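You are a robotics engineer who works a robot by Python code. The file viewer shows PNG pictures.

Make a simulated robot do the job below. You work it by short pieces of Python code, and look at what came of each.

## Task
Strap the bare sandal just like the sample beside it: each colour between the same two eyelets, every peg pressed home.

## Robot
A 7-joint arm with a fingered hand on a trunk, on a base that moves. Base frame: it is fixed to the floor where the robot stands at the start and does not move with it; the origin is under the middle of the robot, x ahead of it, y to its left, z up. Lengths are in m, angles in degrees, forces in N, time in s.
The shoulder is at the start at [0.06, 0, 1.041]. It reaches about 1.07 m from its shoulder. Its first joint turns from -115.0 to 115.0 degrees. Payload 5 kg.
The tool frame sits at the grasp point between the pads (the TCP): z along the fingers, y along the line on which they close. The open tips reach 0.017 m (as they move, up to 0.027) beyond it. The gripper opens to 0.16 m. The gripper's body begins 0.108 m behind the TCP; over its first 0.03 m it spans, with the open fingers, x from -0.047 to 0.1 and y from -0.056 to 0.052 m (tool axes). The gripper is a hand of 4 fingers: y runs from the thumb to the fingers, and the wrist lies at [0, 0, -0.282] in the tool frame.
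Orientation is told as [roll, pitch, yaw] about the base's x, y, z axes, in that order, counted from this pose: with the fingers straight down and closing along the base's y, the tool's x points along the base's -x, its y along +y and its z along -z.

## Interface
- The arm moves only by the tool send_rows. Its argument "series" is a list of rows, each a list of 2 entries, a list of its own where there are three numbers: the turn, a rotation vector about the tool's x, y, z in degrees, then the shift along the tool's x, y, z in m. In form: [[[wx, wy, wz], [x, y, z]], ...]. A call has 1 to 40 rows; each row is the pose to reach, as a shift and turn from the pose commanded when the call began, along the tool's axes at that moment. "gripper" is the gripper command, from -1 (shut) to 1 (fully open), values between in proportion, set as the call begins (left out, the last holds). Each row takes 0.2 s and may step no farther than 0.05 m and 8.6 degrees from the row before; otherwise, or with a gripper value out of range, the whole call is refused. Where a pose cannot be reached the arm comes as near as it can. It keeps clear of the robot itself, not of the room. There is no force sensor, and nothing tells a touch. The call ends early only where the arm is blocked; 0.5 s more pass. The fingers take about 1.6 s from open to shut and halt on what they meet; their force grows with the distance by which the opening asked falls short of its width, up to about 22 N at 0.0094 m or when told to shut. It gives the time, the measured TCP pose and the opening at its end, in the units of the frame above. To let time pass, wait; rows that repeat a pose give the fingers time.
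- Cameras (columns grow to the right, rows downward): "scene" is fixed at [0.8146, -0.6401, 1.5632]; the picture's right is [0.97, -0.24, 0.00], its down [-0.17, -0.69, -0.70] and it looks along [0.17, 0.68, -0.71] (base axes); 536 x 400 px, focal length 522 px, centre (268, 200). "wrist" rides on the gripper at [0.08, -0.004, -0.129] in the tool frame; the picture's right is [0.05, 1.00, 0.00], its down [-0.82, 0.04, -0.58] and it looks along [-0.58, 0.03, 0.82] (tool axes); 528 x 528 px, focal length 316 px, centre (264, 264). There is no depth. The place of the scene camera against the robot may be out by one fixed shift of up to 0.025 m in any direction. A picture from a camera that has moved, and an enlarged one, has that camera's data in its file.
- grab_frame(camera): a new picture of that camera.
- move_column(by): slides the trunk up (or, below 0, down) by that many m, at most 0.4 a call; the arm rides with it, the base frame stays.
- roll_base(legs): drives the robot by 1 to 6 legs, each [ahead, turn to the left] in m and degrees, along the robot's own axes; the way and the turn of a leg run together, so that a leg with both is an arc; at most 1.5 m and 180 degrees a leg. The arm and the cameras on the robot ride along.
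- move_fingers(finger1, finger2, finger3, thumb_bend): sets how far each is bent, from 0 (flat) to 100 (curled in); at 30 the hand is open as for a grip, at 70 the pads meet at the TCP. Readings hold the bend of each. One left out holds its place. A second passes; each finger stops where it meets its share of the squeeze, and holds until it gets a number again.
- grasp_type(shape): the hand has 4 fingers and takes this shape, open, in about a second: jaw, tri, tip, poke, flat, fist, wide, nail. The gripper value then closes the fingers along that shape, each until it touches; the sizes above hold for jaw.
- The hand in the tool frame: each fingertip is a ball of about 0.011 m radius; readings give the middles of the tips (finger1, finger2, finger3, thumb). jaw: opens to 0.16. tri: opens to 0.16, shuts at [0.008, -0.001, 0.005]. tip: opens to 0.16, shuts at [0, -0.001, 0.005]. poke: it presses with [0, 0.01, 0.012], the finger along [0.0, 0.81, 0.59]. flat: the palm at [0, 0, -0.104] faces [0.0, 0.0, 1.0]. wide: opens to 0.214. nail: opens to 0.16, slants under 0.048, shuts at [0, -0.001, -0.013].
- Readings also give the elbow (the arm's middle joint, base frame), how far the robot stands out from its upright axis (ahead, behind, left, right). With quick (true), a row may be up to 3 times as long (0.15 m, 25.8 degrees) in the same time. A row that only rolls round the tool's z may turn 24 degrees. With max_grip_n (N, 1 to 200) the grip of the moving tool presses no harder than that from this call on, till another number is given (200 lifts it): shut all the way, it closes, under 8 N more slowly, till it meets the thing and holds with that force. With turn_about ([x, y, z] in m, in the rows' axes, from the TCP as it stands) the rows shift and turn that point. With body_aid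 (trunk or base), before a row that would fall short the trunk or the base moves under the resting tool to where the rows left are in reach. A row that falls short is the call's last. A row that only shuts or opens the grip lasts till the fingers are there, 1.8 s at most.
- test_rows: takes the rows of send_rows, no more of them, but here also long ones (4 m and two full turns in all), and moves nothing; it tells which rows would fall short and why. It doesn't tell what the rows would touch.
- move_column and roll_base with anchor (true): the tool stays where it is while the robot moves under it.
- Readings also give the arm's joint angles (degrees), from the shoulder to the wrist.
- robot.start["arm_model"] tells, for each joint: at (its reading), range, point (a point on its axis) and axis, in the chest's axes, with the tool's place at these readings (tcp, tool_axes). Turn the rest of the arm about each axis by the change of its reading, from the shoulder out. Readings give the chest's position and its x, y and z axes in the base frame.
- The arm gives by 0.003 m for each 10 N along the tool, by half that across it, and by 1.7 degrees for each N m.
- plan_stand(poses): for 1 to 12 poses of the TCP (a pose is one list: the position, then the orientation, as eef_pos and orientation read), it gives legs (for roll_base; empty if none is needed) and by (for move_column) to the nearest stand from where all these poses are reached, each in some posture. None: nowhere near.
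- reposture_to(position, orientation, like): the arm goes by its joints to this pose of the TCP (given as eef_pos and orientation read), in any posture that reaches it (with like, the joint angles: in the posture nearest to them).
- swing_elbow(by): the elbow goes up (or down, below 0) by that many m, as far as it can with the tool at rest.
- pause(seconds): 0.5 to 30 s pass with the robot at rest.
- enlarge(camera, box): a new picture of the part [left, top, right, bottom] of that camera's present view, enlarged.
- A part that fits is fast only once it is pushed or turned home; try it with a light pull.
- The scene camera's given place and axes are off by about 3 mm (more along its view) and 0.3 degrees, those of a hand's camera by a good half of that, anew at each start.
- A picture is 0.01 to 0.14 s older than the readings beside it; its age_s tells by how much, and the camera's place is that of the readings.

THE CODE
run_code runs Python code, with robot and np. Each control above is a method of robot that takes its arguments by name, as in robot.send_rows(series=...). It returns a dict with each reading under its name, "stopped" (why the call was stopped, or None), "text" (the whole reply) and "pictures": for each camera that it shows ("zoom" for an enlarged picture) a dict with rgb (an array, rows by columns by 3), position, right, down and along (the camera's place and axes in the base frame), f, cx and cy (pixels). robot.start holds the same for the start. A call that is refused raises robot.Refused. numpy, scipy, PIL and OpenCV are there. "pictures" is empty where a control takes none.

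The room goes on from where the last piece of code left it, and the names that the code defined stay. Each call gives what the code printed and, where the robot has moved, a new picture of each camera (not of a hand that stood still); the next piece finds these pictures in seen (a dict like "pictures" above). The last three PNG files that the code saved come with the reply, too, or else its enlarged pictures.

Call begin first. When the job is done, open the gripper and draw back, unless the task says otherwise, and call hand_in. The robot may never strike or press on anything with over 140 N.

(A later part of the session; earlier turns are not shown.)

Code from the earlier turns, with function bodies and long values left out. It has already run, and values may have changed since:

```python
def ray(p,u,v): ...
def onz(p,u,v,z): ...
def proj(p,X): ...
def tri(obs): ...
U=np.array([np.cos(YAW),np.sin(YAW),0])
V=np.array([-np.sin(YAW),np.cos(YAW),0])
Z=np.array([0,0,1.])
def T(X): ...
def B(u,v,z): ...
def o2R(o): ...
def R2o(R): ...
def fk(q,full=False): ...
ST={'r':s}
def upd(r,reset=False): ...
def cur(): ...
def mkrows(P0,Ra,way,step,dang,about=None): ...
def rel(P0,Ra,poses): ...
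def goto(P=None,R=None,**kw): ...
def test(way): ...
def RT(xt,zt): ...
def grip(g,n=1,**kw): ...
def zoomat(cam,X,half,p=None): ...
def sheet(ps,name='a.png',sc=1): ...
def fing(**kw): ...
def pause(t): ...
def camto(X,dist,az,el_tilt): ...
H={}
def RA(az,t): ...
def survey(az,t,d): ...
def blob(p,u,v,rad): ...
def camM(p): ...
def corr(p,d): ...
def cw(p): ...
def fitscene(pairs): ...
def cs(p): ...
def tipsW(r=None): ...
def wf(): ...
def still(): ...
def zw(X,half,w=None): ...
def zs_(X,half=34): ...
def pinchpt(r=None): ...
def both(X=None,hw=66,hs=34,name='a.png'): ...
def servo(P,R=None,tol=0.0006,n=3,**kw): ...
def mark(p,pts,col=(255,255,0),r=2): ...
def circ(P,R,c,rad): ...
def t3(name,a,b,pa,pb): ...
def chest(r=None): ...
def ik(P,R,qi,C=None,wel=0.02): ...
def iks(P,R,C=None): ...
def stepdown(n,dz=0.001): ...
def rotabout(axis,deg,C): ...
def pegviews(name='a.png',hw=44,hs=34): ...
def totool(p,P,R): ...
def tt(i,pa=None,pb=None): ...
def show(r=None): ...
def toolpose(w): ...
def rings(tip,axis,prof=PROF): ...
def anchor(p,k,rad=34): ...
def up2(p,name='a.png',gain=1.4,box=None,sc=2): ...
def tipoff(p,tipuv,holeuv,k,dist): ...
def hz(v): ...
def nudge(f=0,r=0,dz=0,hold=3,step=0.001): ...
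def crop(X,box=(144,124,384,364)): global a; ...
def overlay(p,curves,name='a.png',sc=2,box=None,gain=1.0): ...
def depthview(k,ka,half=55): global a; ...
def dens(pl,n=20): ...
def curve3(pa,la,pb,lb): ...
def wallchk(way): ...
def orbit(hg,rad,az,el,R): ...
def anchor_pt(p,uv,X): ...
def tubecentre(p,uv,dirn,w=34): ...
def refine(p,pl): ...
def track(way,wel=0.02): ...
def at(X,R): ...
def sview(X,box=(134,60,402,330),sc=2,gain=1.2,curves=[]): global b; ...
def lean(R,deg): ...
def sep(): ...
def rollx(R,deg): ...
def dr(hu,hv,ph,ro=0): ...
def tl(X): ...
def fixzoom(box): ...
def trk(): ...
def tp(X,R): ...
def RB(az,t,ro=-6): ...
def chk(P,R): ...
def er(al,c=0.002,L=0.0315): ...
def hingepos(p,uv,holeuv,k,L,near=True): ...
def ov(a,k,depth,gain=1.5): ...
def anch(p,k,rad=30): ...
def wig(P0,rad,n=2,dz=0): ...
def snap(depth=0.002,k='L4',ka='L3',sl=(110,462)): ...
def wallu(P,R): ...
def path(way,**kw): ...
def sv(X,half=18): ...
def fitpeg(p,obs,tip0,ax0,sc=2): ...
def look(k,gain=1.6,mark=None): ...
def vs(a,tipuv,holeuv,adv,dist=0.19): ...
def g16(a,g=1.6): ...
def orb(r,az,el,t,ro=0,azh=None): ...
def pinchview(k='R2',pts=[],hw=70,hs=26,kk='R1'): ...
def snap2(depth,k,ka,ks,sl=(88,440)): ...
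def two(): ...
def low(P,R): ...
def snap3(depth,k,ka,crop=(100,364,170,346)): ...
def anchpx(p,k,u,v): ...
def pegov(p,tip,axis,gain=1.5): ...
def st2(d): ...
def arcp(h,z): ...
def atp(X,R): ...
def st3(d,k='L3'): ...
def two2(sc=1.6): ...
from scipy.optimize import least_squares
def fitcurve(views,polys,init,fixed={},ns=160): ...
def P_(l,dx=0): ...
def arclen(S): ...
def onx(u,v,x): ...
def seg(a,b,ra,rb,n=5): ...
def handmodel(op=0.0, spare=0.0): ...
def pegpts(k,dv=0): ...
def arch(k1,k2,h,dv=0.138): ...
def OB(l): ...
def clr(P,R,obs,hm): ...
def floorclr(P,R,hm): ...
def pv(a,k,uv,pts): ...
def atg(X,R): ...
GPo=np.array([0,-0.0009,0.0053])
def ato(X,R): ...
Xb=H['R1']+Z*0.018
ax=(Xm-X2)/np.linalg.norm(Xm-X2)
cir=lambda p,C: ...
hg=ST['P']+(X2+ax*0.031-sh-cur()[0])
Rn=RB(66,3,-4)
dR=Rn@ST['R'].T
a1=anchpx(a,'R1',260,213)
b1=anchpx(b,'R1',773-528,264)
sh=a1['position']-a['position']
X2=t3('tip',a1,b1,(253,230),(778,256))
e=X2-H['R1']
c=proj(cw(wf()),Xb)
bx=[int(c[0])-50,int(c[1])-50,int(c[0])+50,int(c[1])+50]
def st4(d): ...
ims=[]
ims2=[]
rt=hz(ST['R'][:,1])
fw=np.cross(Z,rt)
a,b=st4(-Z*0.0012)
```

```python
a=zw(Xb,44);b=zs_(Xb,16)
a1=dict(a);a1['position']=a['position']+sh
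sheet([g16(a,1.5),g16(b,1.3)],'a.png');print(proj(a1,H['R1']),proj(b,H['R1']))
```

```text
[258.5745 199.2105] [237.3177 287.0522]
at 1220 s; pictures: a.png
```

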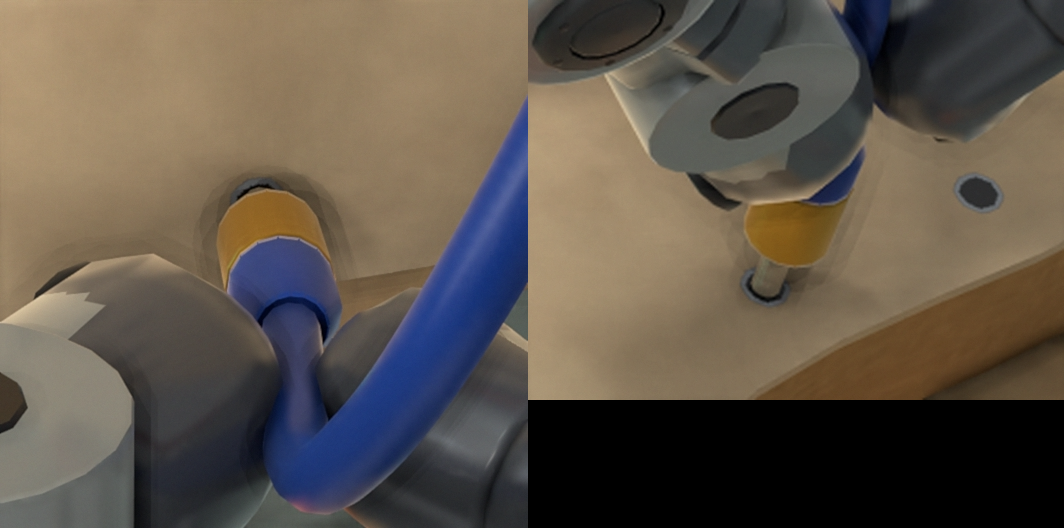

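```python
def fitpeg(k,obs,x0=(0,0,3)):
    # obs: (view,u,v,height on peg,radius) points lying on rings
    def f(x):
        ax=np.array(U*x[0]/100+V*x[1]/100+Z);ax/=np.linalg.norm(ax);tip=H[k]-ax*x[2]/1000
        e1=np.cross(ax,U);e1/=np.linalg.norm(e1);e2=np.cross(ax,e1);r=[]
        th=np.linspace(0,2*np.pi,240)
        for p,u,v,h,rad in obs:
            S=tip+ax*h+rad*(np.outer(np.cos(th),e1)+np.outer(np.sin(th),e2));d=S-p['position'];w=d@p['along']
            uv=np.stack([p['cx']+p['f']*(d@p['right'])/w,p['cy']+p['f']*(d@p['down'])/w],1)
            A=uv[:-1];Bb=uv[1:]-A;q=np.array([u,v]);t=np.clip(((q-A)*Bb).sum(1)/(Bb*Bb).sum(1),0,1)
            r.append(np.min(np.linalg.norm(A+Bb*t[:,None]-q,axis=1))*w.mean()/p['f']*1000)
        return np.array(r)
    so=least_squares(f,x0,diff_step=1e-3,x_scale=1);x=so.x
    ax=np.array(U*x[0]/100+V*x[1]/100+Z);ax/=np.linalg.norm(ax);print('lean% u,v, depth',x.round(1),'res',so.fun.round(2));return H[k]-ax*x[2]/1000,ax
a1=anchpx(a,'R1',258,203);b1=anchpx(b,'R1',765-528,287)
ob=[(a1,265,188,.0128,.005),(a1,222,218,.0128,.005),(a1,277,237,.0252,.0052),(a1,232,270,.0252,.0052),(a1,328,265,.0252,.0052),(a1,291,297,.0355,.003),(a1,263,320,.0355,.003),(a1,327,322,.0355,.003),
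(b1,790-528,266,.0128,.005),(b1,746-528,232,.0128,.005),(b1,825-528,252,.0128,.005),(b1,820-528,205,.0252,.0052),(b1,850-528,192,.0252,.0052)]
tp_,ax=fitpeg('R1',ob,(3,0,2.5))
sheet([pegov(a1,tp_,ax),pegov(b1,tp_,ax,1.3)],'a.png')
```

```text
shift [-0.   1.4  0. ]
shift [ 0.1 -0.  -0. ]
lean% u,v, depth [4.7 2.4 2.1] res [0.29 0.1  0.27 0.3  0.4  0.21 0.11 0.1  0.02 0.05 0.11 0.09 0.2 ]
at 1220 s; pictures: a.png
```

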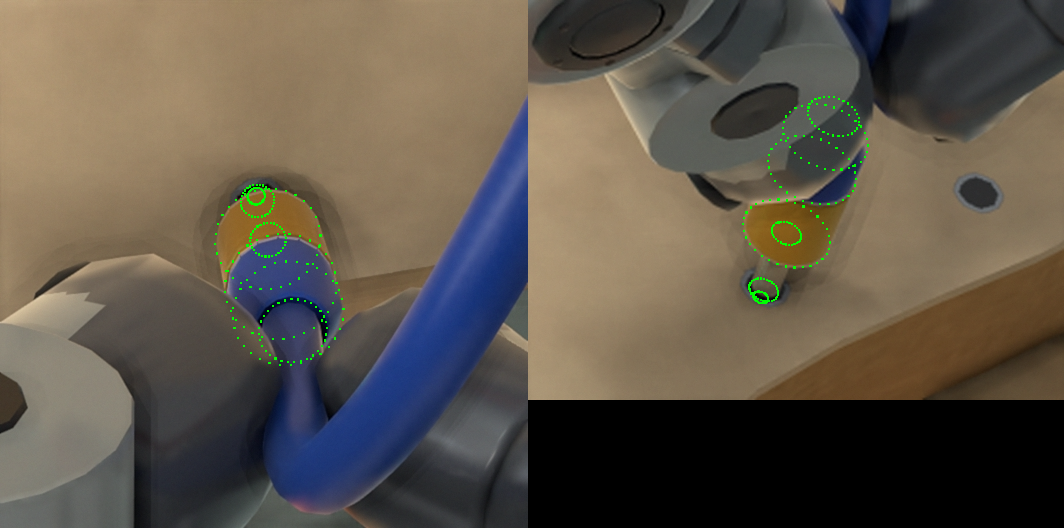

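```python
ims=[];ims2=[]
st4(-U*0.0012-V*0.0006);st4(-Z*0.001);st4(-Z*0.001);a,b=st4(-Z*0.001);two2()
```

```text
[ 0.9622 -0.7155  0.9405] lag 1.5 24.2
[ 0.9622 -0.7155  0.9405] lag 2.5 24.2
[ 0.9621 -0.7163  0.9369] lag -0.1 25.8
[ 0.9619 -0.7172  0.9368] lag 0.8 25.8
at 1224 s; pictures: scene, wrist, a.png
```

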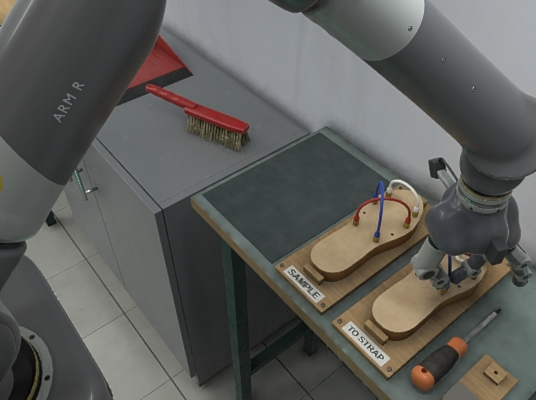

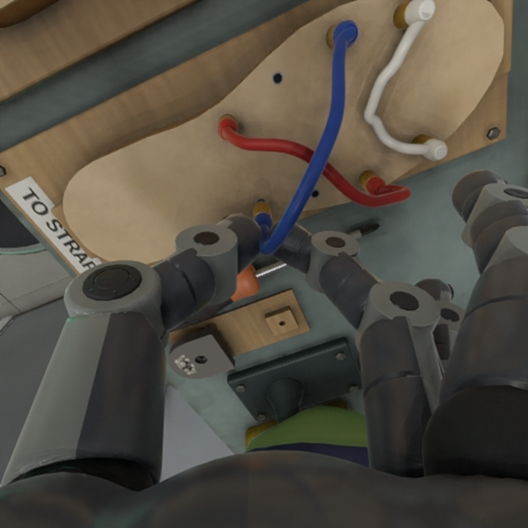

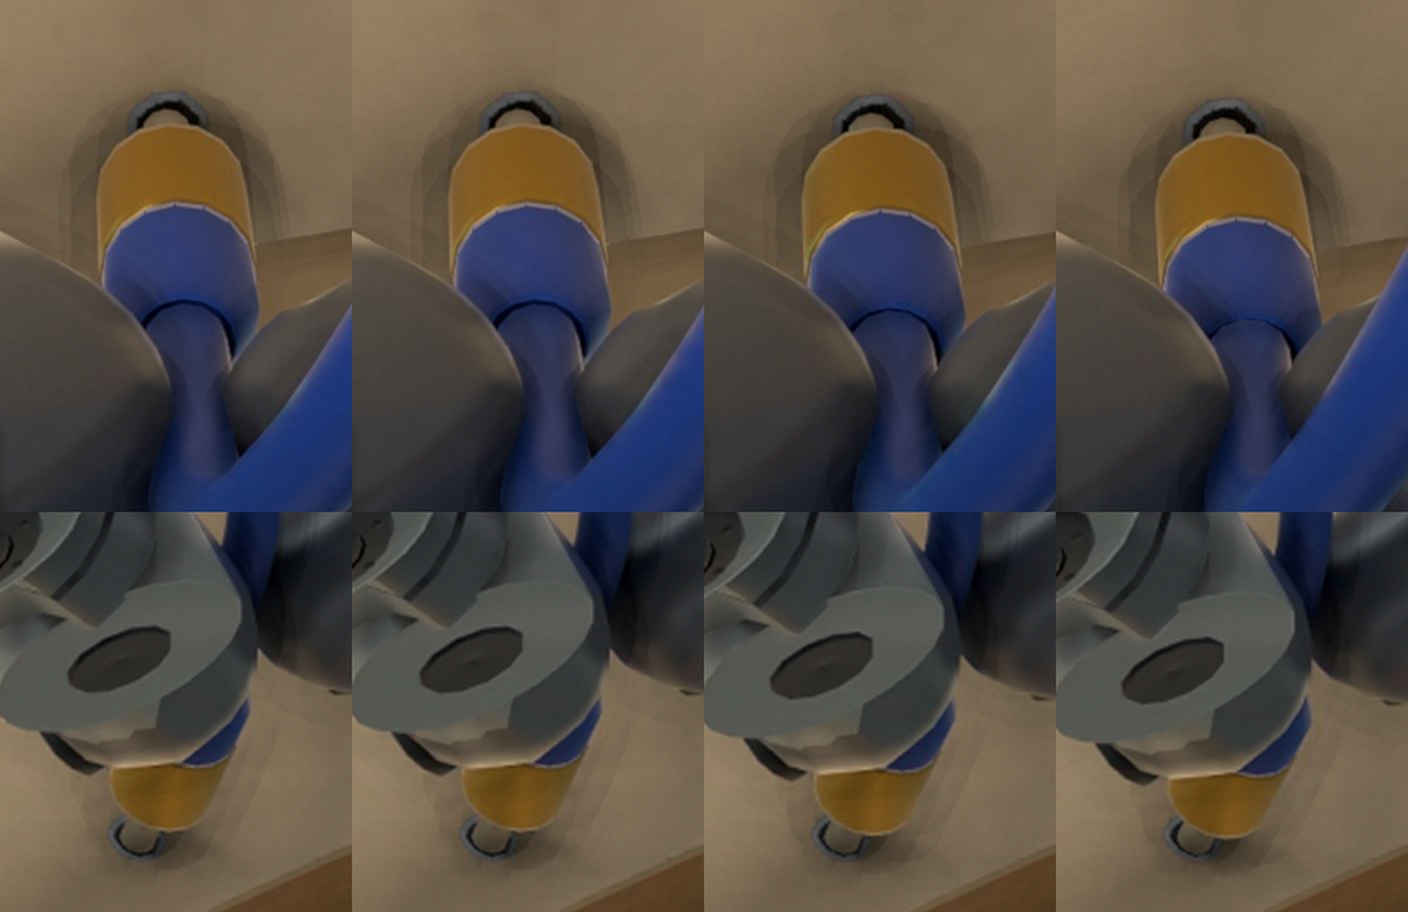

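```python
a=zw(Xb,44);b=zs_(Xb,16)
sheet([g16(a,1.5),g16(b,1.3)],'a.png')
```

```text
at 1224 s; pictures: a.png
```

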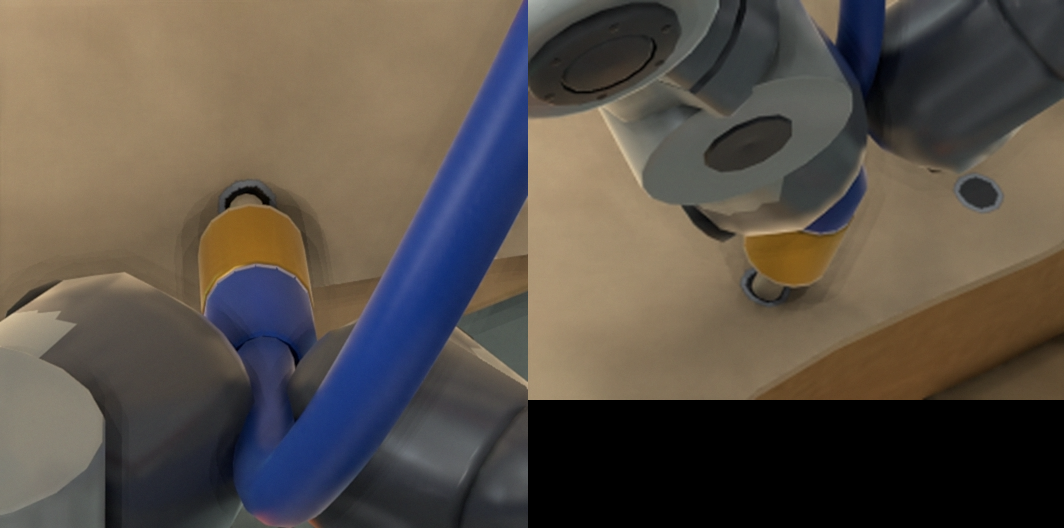

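```python
a1=anchpx(a,'R1',246,204);b1=anchpx(b,'R1',765-528,287)
ob=[(a1,252,205,.0128,.005),(a1,204,232,.0128,.005),(a1,298,228,.0128,.005),(a1,258,265,.0252,.0052),(a1,208,295,.0252,.0052),(a1,308,290,.0252,.0052),(a1,267,336,.0355,.003),(a1,240,348,.0355,.003),(a1,296,352,.0355,.003),
(b1,790-528,288,.0128,.005),(b1,745-528,250,.0128,.005),(b1,825-528,272,.0128,.005),(b1,822-528,234,.0252,.0052),(b1,850-528,222,.0252,.0052)]
tp_,ax=fitpeg('R1',ob,(-2,-8,3))
sheet([pegov(a1,tp_,ax),pegov(b1,tp_,ax,1.3)],'a.png')
```

```text
shift [0.9 0.8 0. ]
shift [ 0.1 -0.  -0. ]
lean% u,v, depth [-4.6 -7.8  3.3] res [0.37 0.08 0.01 0.38 0.21 0.2  0.34 0.16 0.16 0.43 0.05 0.25 0.12 0.2 ]
at 1224 s; pictures: a.png
```

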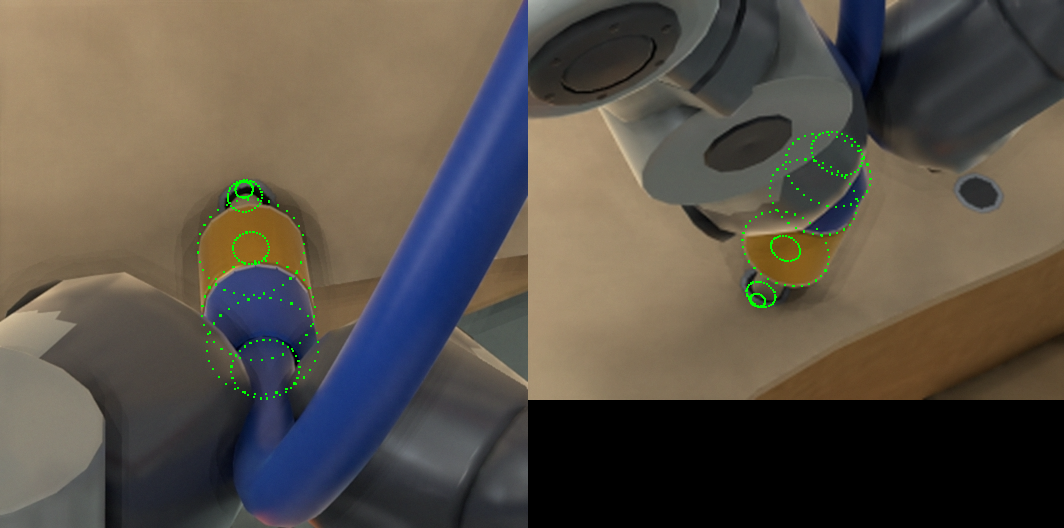

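```python
ims=[];ims2=[]
Xc=ST['P']+ST['R']@GPo;Rn=RB(66,10,-4)
goto(Xc-Rn@GPo+fw*0.0005,Rn,step=0.001,dang=1,hold=2,quiet=True)
c=proj(cw(wf()),Xb);bx=[int(c[0])-50,int(c[1])-50,int(c[0])+50,int(c[1])+50]
st4(Z*0);st4(-Z*0.001);a,b=st4(-Z*0.001);two2()
```

```text
[ 0.9619 -0.7171  0.9365] lag 0.6 25.8
[ 0.9622 -0.7171  0.9367] lag 1.8 25.8
[ 0.9613 -0.7169  0.9368] lag 2.9 25.8
at 1230 s; pictures: scene, wrist, a.png
```

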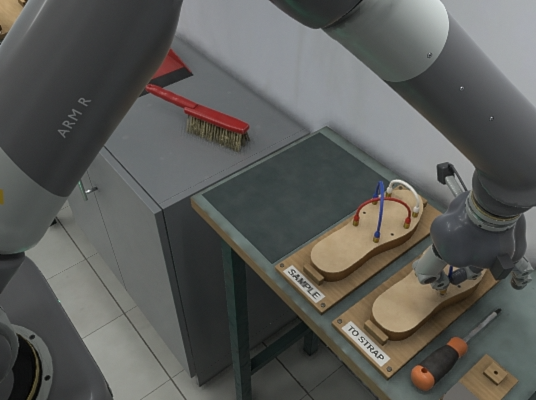

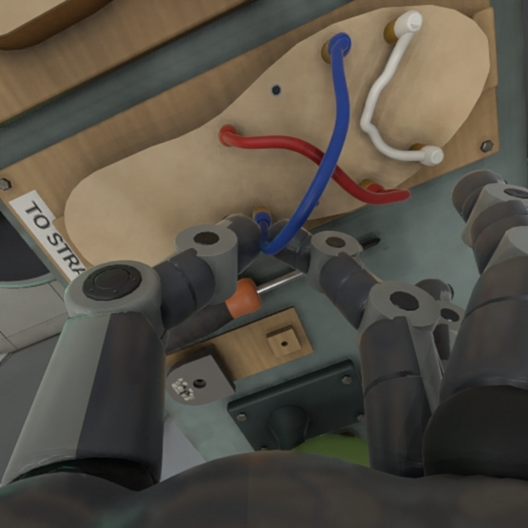

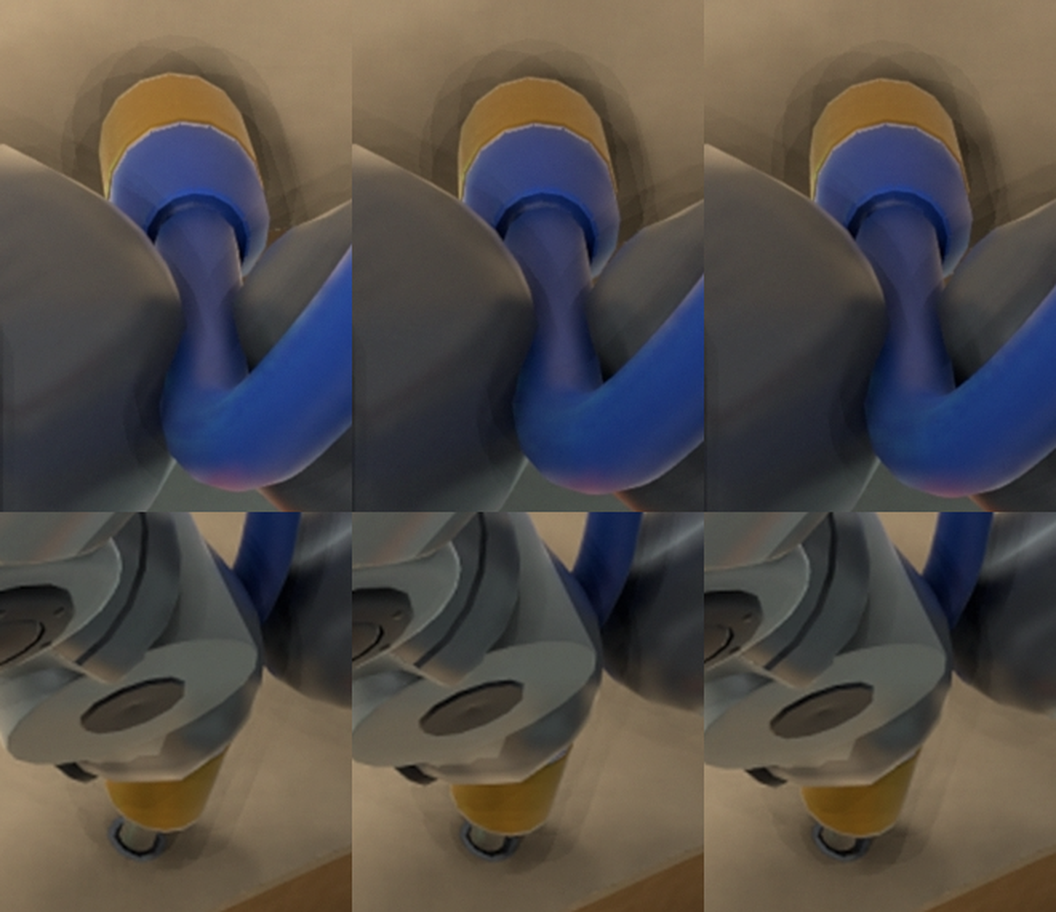

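```python
ims=[];ims2=[]
st4(-Z*0.001+fw*0.0004);st4(-Z*0.001);a,b=st4(-Z*0.001);two2()
```

```text
[ 0.9623 -0.7167  0.9342] lag 1.3 25.8
[ 0.9609 -0.7172  0.9333] lag 1.4 24.2
[ 0.961  -0.7175  0.9328] lag 1.9 24.2
at 1233 s; pictures: scene, wrist, a.png
```

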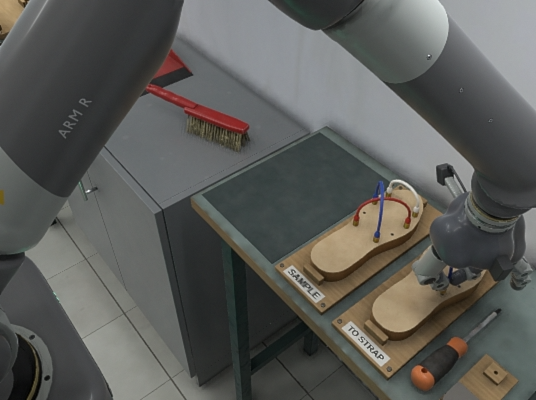

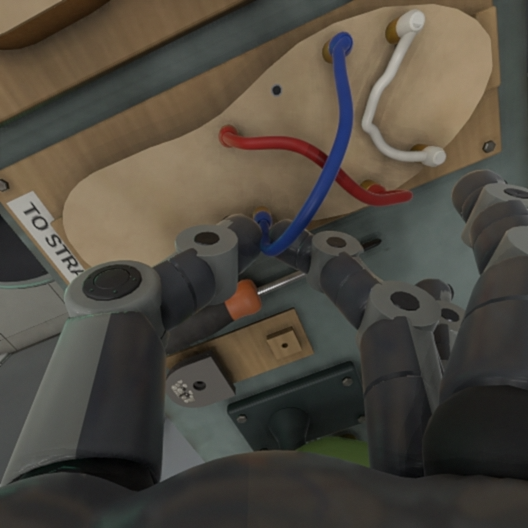

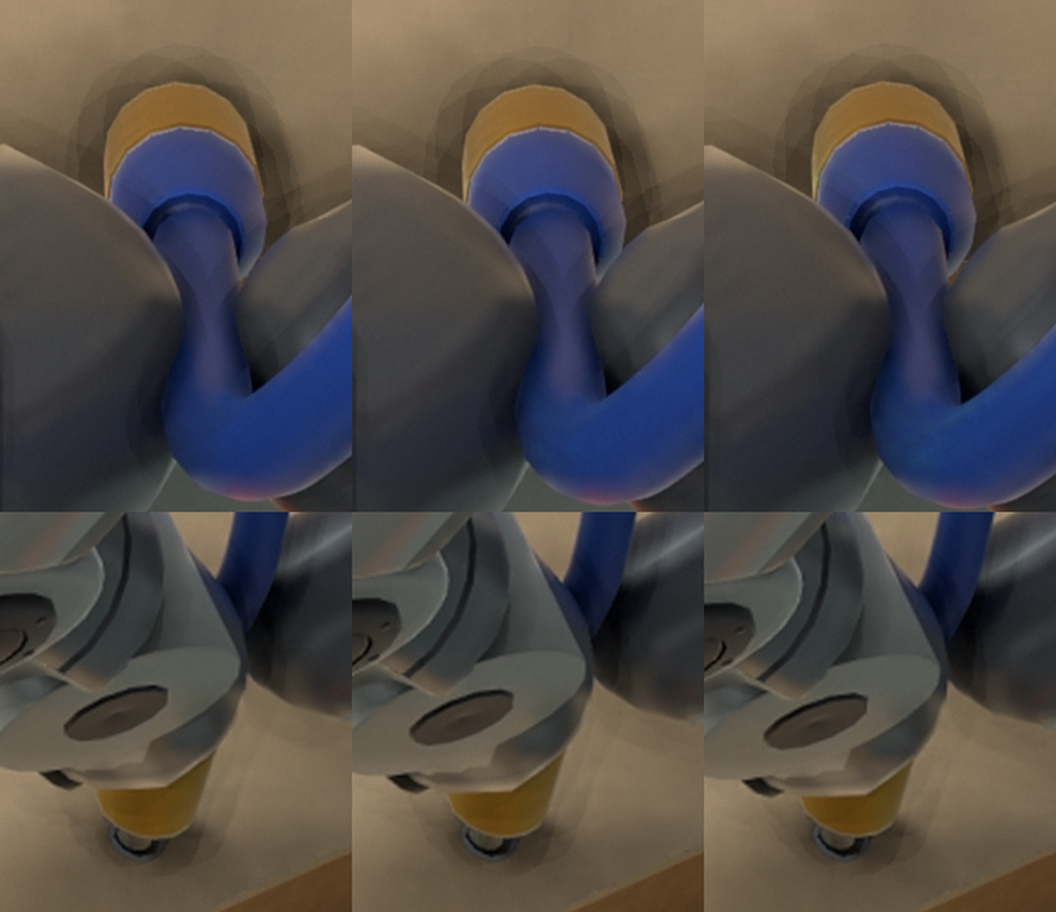

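```python
ims=[];ims2=[]
Xc=ST['P']+ST['R']@GPo;Rn=RB(66,8,-4)
goto(Xc-Rn@GPo+fw*0.0004+rt*0.0003,Rn,step=0.001,dang=1,hold=1,quiet=True)
st4(-Z*0.0008);a,b=st4(-Z*0.0008)
b=zs_(Xb,16);b1=anchpx(b,'R1',765-528,287)
sheet([ov(b1,'R1',d,1.3)[100:400,120:400] for d in (0.005,0.007,0.009)]+[g16(a,1.4)[130:430,130:400]],'a.png',1.4)
```

```text
[ 0.9629 -0.7162  0.9315] lag 1.3 24.2
[ 0.9621 -0.7175  0.9313] lag 1.9 24.2
shift [ 0.1 -0.  -0. ]
at 1236 s; pictures: scene, wrist, a.png
```

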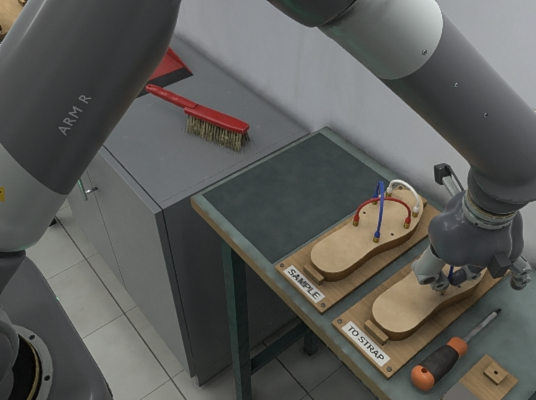

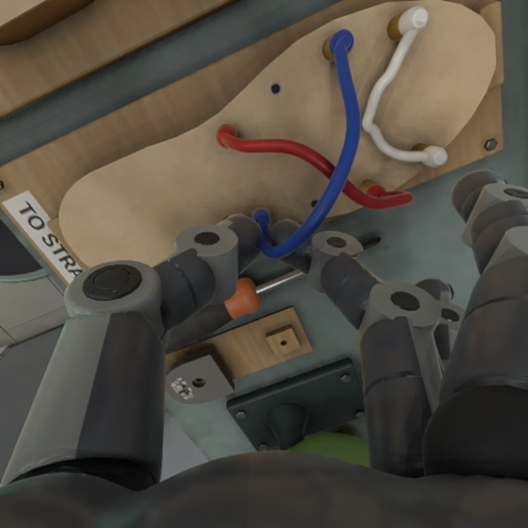

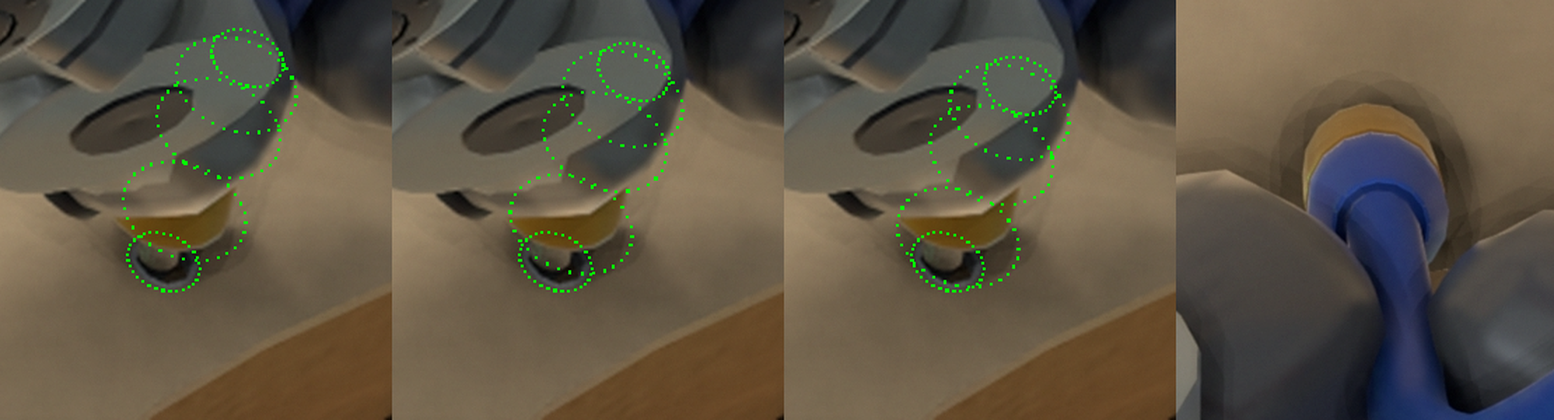

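```python
w=wf();z0=zw(H['L2'],44,w);z1=anch(z0,'L2',30);sh=z1['position']-z0['position'];print(T(sh)*1000)
a=zw(Xb,44,w);a1=dict(a);a1['position']=a['position']+sh
sheet([overlay(a1,[[H['R1']]],name=None,sc=1,gain=1.5),g16(b,1.3)],'a.png')
```

```text
[0.5954 1.5355 0.    ]
at 1236 s; pictures: a.png
```

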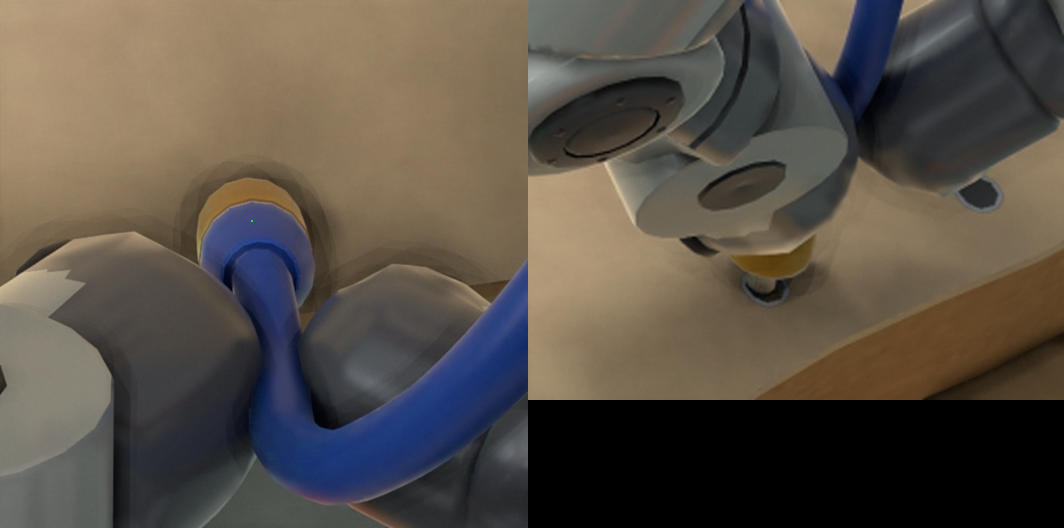

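```python
ob=[(a1,250,178,.0128,.005),(a1,200,210,.0128,.005),(a1,298,203,.0128,.005),(a1,254,201,.0252,.0052),(a1,204,235,.0252,.0052),(a1,305,230,.0252,.0052),(a1,260,241,.0355,.003),(a1,224,273,.0355,.0035),(a1,299,278,.0355,.0035),
(b1,772-528,279,.0128,.005),(b1,738-528,262,.0128,.005),(b1,806-528,266,.0128,.005)]
tp_,ax=fitpeg('R1',ob,(-2,8,5))
sheet([pegov(a1,tp_,ax),pegov(b1,tp_,ax,1.3)],'a.png')
```

```text
lean% u,v, depth [ 1.1 15.8  5.6] res [0.28 0.63 0.12 0.25 0.09 0.28 0.13 0.45 0.15 0.13 0.01 0.34]
at 1236 s; pictures: a.png
```

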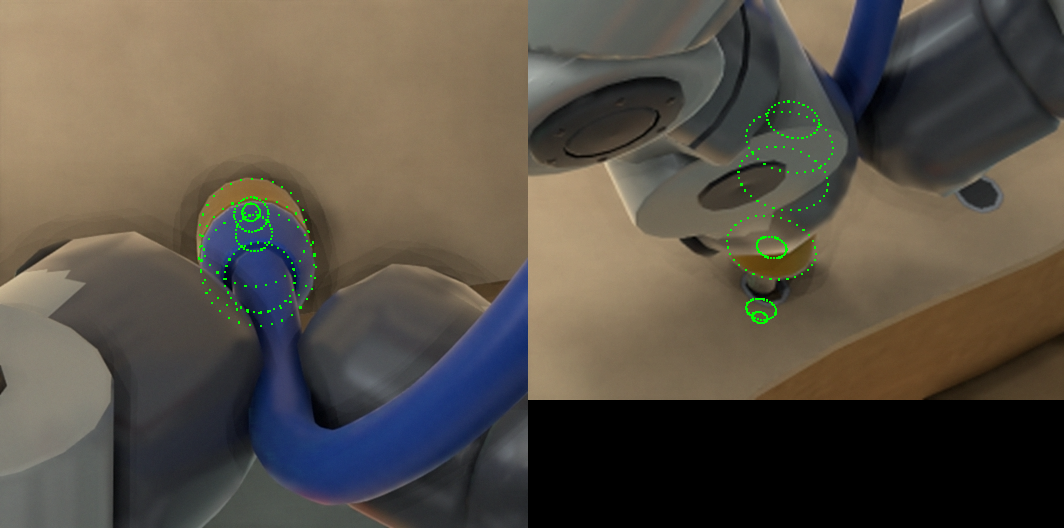

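```python
Xc=ST['P']+ST['R']@GPo;Rn=RB(64,0,-4)
goto(Xc-Rn@GPo+Z*0.0008,Rn,step=0.001,dang=1,hold=2,quiet=True)
b0=zs_(Xb,16)
grip(-0.82,4)
robot.pause(seconds=0.5)
w=wf();a=zw(Xb,56,w);b=zs_(Xb,22)
sheet([g16(a,1.5),g16(b0,1.3),g16(b,1.3)],'a.png');print(T(pinchpt()))
```

```text
grip -0.82 gap 0.0127 bend [6.0, 66.0, 1.0, 67.0] tips [[0.03, 0.1184, -0.0098], [0.0005, 0.0181, 0.0062], [-0.0298, 0.1247, -0.0153], [0.001, -0.0201, 0.004]] None
[ 0.9636 -0.7148  0.9244]
at 1241 s; pictures: scene, wrist, a.png
```

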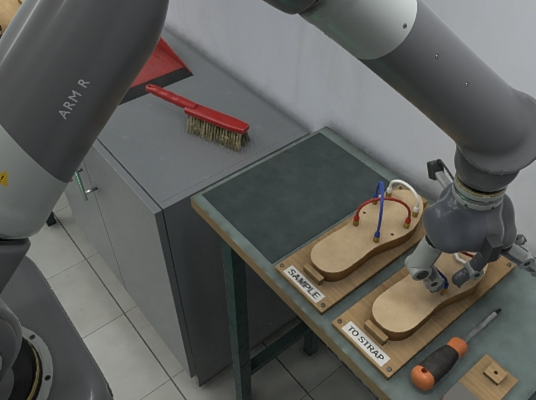

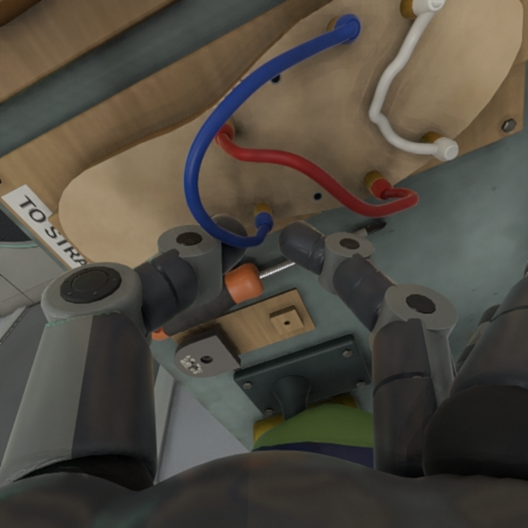

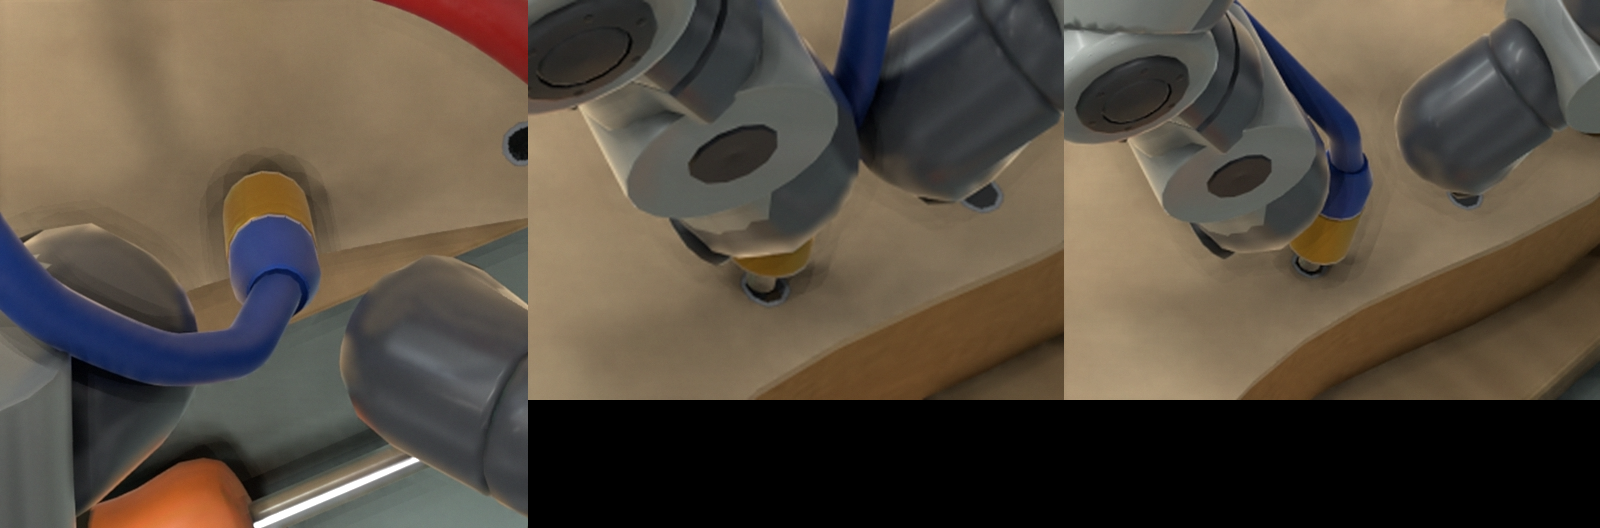

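```python
z0=zw(H['R2'],44,w);z1=anch(z0,'R2',30);sh=z1['position']-z0['position'];print(T(sh)*1000)
Rn=RB(50,-3,-5)
# at L3 the well-centred pinch had the commanded TCP at hole+(-0.0008,-0.0002) for RB(24..44,0,-6)
Xt=H['R1']+Z*0.0228+U*(-0.0003)+V*(-0.0008)
goto(Xt+Z*0.008-RB(57,-2,-5)@GPo,RB(57,-2,-5),step=0.0015,dang=1.5,hold=1,quiet=True)
goto(Xt-Rn@GPo,Rn,step=0.0015,dang=1.5,hold=3)
a=zw(pinchpt(),56);b=zs_(Xb,22)
sheet([g16(a,1.5),g16(b,1.3)],'a.png');print(T(pinchpt()))
```

```text
[-1.115  -0.3495  0.    ]
t 1244.0 uvz [ 0.9672 -0.7141  0.916 ] ori [4.8, -3.0, -105.6] gap 0.0131 stop None q [-15.0, 47.1, -38.4, 94.9, 17.3, 54.0, -9.5] | cmd-meas [0.0852 0.2535 1.0982] 0.23
    elbow [ 0.6859 -0.5074  1.424 ]
[ 0.9667 -0.7137  0.9104]
at 1244 s; pictures: scene, wrist, a.png
```

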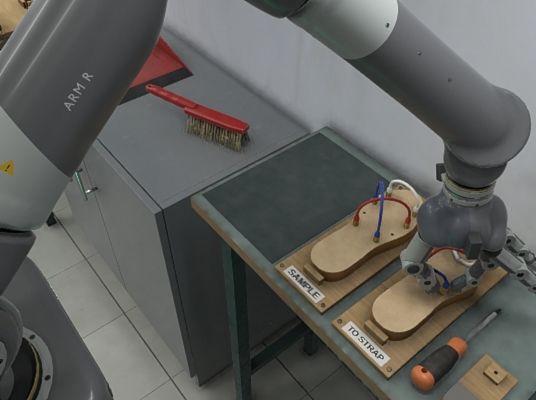

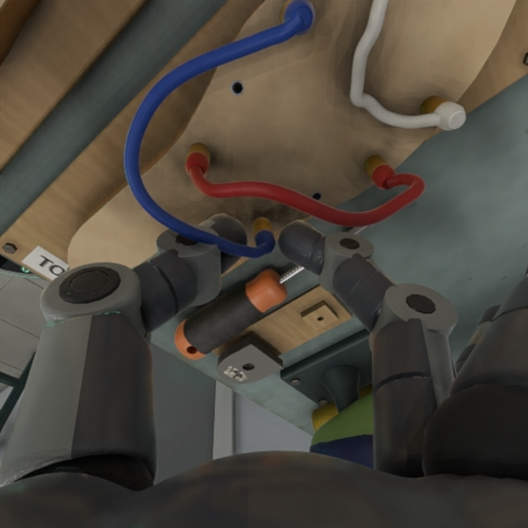

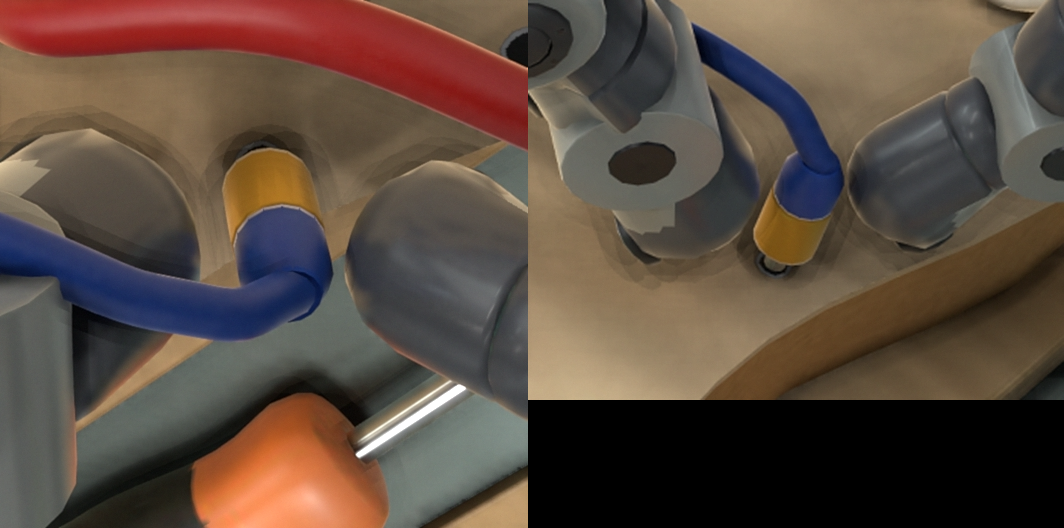

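```python
a1=anchpx(a,'R1',258,168);b1=anchpx(b,'R1',773-528,264);sh=a1['position']-a['position']
ob=[(a1,265,149,.0128,.005),(a1,224,180,.0128,.005),(a1,306,170,.0128,.005),(a1,275,205,.0252,.0052),(a1,234,238,.0252,.0052),(a1,318,222,.0252,.0052),(a1,333,275,.0316,.005),
(b1,783-528,265,.0128,.005),(b1,754-528,238,.0128,.005),(b1,812-528,254,.0128,.005),(b1,803-528,219,.0252,.0052),(b1,774-528,193,.0252,.0052),(b1,830-528,208,.0252,.0052),(b1,818-528,176,.0355,.003)]
tp_,ax=fitpeg('R1',ob,(0,0,5))
Pm,Rm=cur();TP=np.array([0.0006,0.0006,0.0055])
print('boot pt - pinch (tool)',((Rm.T@(tp_+ax*0.0278-sh-Pm)-TP)*1000).round(1))
sheet([pegov(a1,tp_,ax),pegov(b1,tp_,ax,1.3)],'a.png')
```

```text
shift [0.3 2.5 0. ]
shift [ 0.2  0.  -0. ]
lean% u,v, depth [7.  0.8 7.1] res [0.4  0.08 0.41 0.02 0.17 0.1  0.09 0.23 0.31 0.01 0.39 0.47 0.66 0.66]
boot pt - pinch (tool) [-0.5  0.4  1. ]
at 1244 s; pictures: a.png
```

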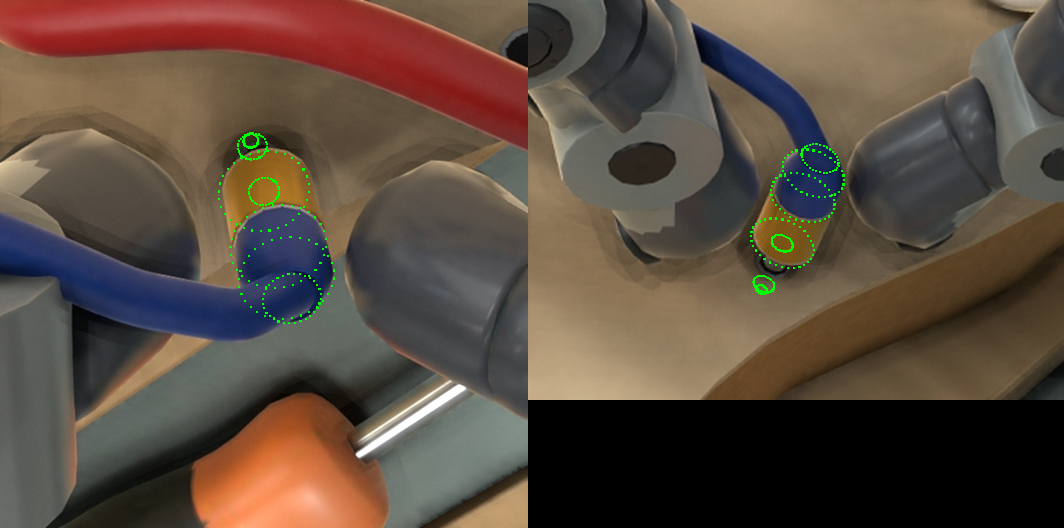

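```python
goto(ST['P']+ST['R']@np.array([-0.0007,0.0004,0.0008]),step=0.001,hold=2,quiet=True)
grip(-1,4,max_grip_n=8);grip(-1,3,max_grip_n=22)
goto(ST['P']-U*0.001,step=0.001,hold=2)
a=zw(pinchpt(),56);b=zs_(Xb,22)
sheet([g16(a,1.5),g16(b,1.3)],'a.png');print(T(pinchpt()),sep())
```

```text
grip -1 gap 0.0065 bend [19.0, 69.0, 17.0, 68.0] tips [[0.031, 0.1057, -0.0009], [-0.0001, 0.0121, 0.0063], [-0.0299, 0.1069, -0.0005], [-0.001, -0.0162, 0.0045]] None
grip -1 gap 0.0059 bend [26.0, 70.0, 26.0, 68.0] tips [[0.0303, 0.0945, 0.0036], [-0.0001, 0.0121, 0.0063], [-0.0294, 0.0961, 0.0044], [-0.0005, -0.0149, 0.0041]] None
t 1247.9 uvz [ 0.9664 -0.7144  0.915 ] ori [4.8, -3.0, -105.6] gap 0.0059 stop None q [-14.8, 47.1, -38.3, 94.9, 17.3, 54.0, -9.6] | cmd-meas [-0.2363 -0.3164  1.3738] 0.23
    elbow [ 0.6894 -0.5079  1.42  ]
[ 0.9653 -0.7142  0.9097] 27.1
at 1248 s; pictures: scene, wrist, a.png
```

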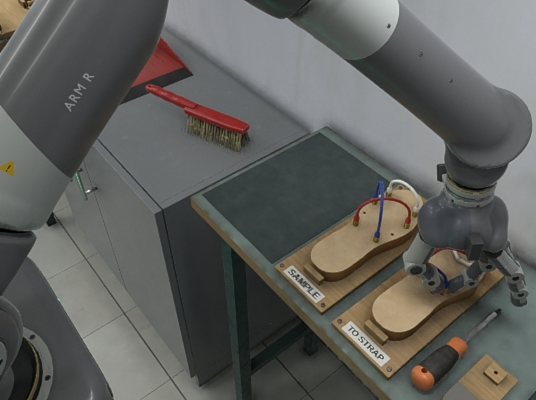

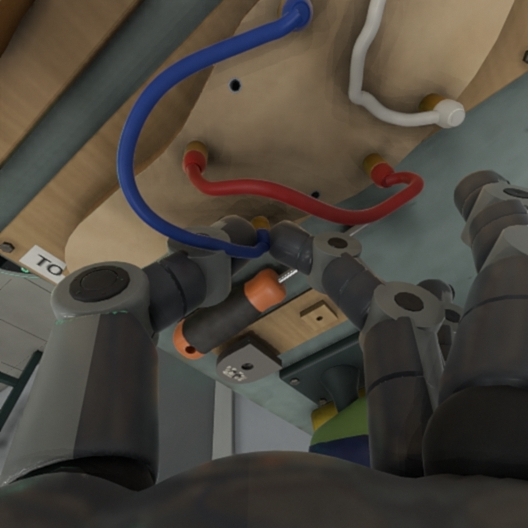

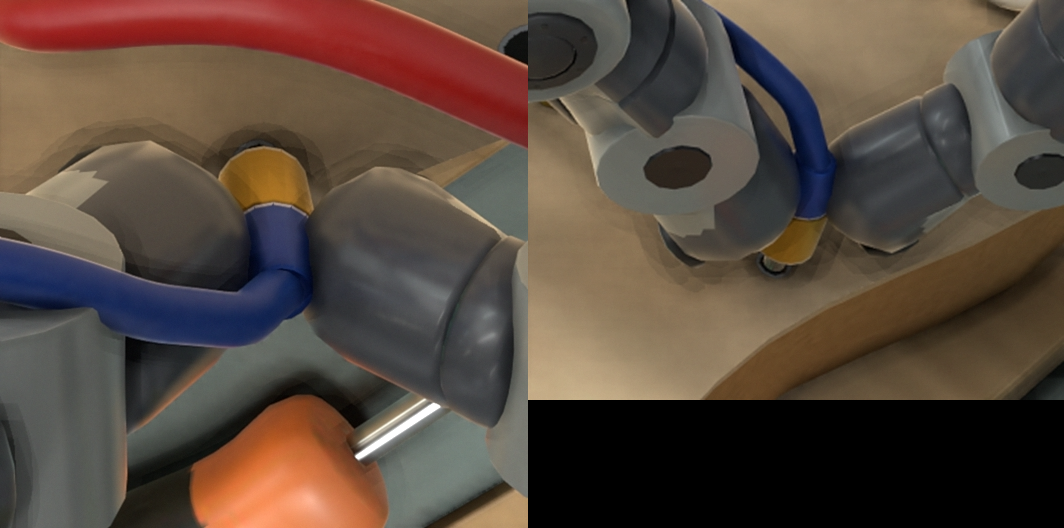

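```python
goto(ST['P']-U*0.0005-Z*0.003,step=0.001,hold=2,quiet=True)
stepdown(11,0.001)
a=zw(pinchpt(),56);b=zs_(Xb,22);b1=anchpx(b,'R1',773-528,264)
sheet([g16(a,1.5),ov(b1,'R1',0.0128,1.3)],'a.png')
```

```text
[ 0.9656 -0.7147  0.9124] [ 0.9653 -0.7132  0.9141] 1.7 [5.0, -2.9, -105.6] [[-0.1, 12.1, 6.3], [-0.2, -14.9, 3.3]]
[ 0.9656 -0.7147  0.9114] [ 0.9654 -0.7131  0.9139] 2.5 [5.0, -2.9, -105.6] [[-0.1, 12.1, 6.3], [-0.2, -14.9, 3.3]]
[ 0.9656 -0.7147  0.9104] [ 0.9648 -0.7141  0.9145] 4.1 [5.0, -2.9, -105.6] [[-0.1, 12.1, 6.3], [-0.2, -14.9, 3.3]]
[ 0.9656 -0.7147  0.9094] [ 0.9651 -0.7139  0.9126] 3.2 [5.1, -2.8, -105.6] [[-0.1, 12.1, 6.3], [-0.2, -14.9, 3.3]]
[ 0.9656 -0.7147  0.9084] [ 0.9652 -0.7138  0.9123] 3.9 [5.1, -2.8, -105.6] [[-0.1, 12.1, 6.3], [-0.3, -13.9, 3.3]]
[ 0.9656 -0.7147  0.9074] [ 0.9643 -0.7136  0.9141] 6.7 [5.1, -2.8, -105.6] [[-0.1, 12.1, 6.3], [-0.3, -13.9, 3.3]]
[ 0.9656 -0.7147  0.9064] [ 0.9643 -0.7136  0.9141] 7.7 [5.1, -2.8, -105.6] [[-0.1, 12.1, 6.3], [-0.3, -13.9, 3.3]]
[ 0.9656 -0.7147  0.9054] [ 0.964  -0.714   0.9115] 6.1 [5.1, -2.8, -105.6] [[-0.1, 12.1, 6.3], [-0.3, -13.9, 3.3]]
[ 0.9656 -0.7147  0.9044] [ 0.9654 -0.7134  0.9094] 5.0 [5.0, -2.8, -105.6] [[-0.1, 12.1, 6.3], [-0.3, -13.9, 3.3]]
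[ 0.9656 -0.7147  0.9034] [ 0.9645 -0.7135  0.9078] 4.4 [5.0, -2.8, -105.6] [[-0.1, 12.1, 6.3], [-0.3, -13.9, 3.3]]
[ 0.9656 -0.7147  0.9024] [ 0.9644 -0.7136  0.9073] 4.9 [5.0, -2.8, -105.6] [[-0.1, 12.1, 6.3], [-0.3, -13.9, 3.3]]
shift [ 0.2  0.  -0. ]
at 1257 s; pictures: scene, wrist, a.png
```

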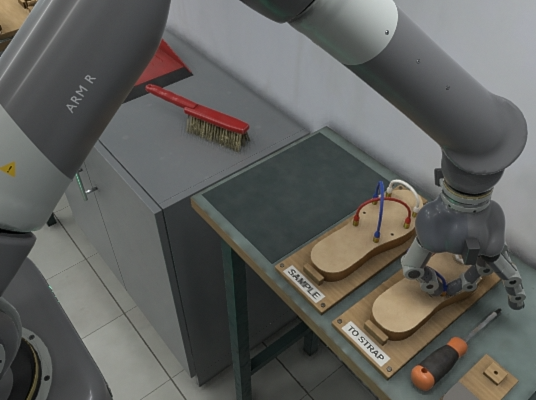

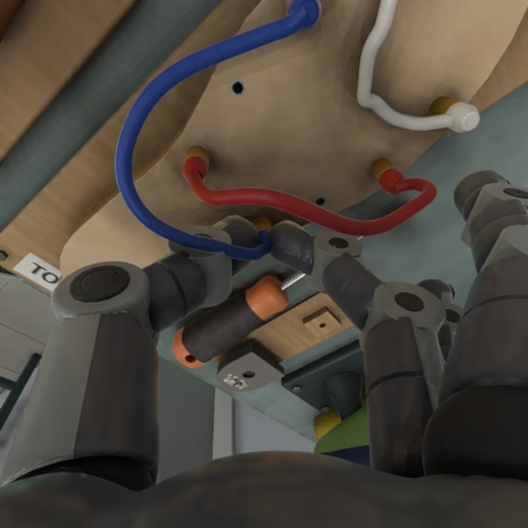

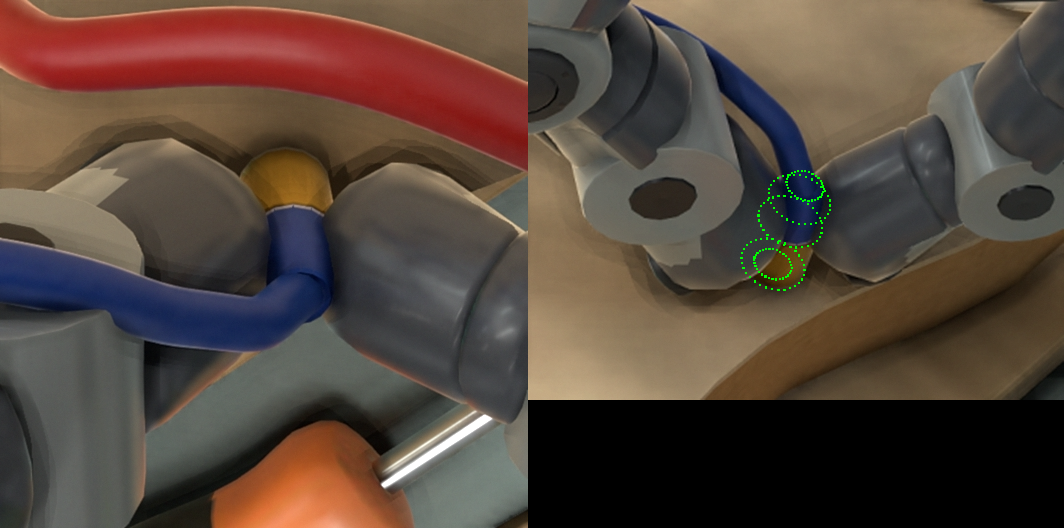

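```python
stepdown(4,0.001)
b=zs_(Xb,22);b1=anchpx(b,'R1',773-528,264)
sheet([ov(b1,'R1',0.0128,1.3)],'a.png')
```

```text
[ 0.9656 -0.7147  0.9014] [ 0.965  -0.7135  0.9079] 6.5 [5.0, -2.7, -105.6] [[-0.1, 12.1, 6.3], [-0.3, -13.9, 3.3]]
[ 0.9656 -0.7147  0.9004] [ 0.965  -0.7135  0.9078] 7.4 [5.0, -2.7, -105.6] [[-0.1, 12.1, 6.3], [-0.3, -13.9, 3.3]]
[ 0.9656 -0.7147  0.8994] [ 0.9649 -0.7135  0.9077] 8.3 [5.0, -2.6, -105.6] [[-0.1, 12.1, 6.3], [-0.3, -13.9, 3.3]]
[ 0.9656 -0.7147  0.8984] [ 0.9648 -0.7134  0.9076] 9.2 [5.0, -2.6, -105.6] [[-0.1, 12.1, 6.3], [-0.3, -13.9, 3.3]]
shift [ 0.2  0.  -0. ]
at 1260 s; pictures: scene, wrist, a.png
```

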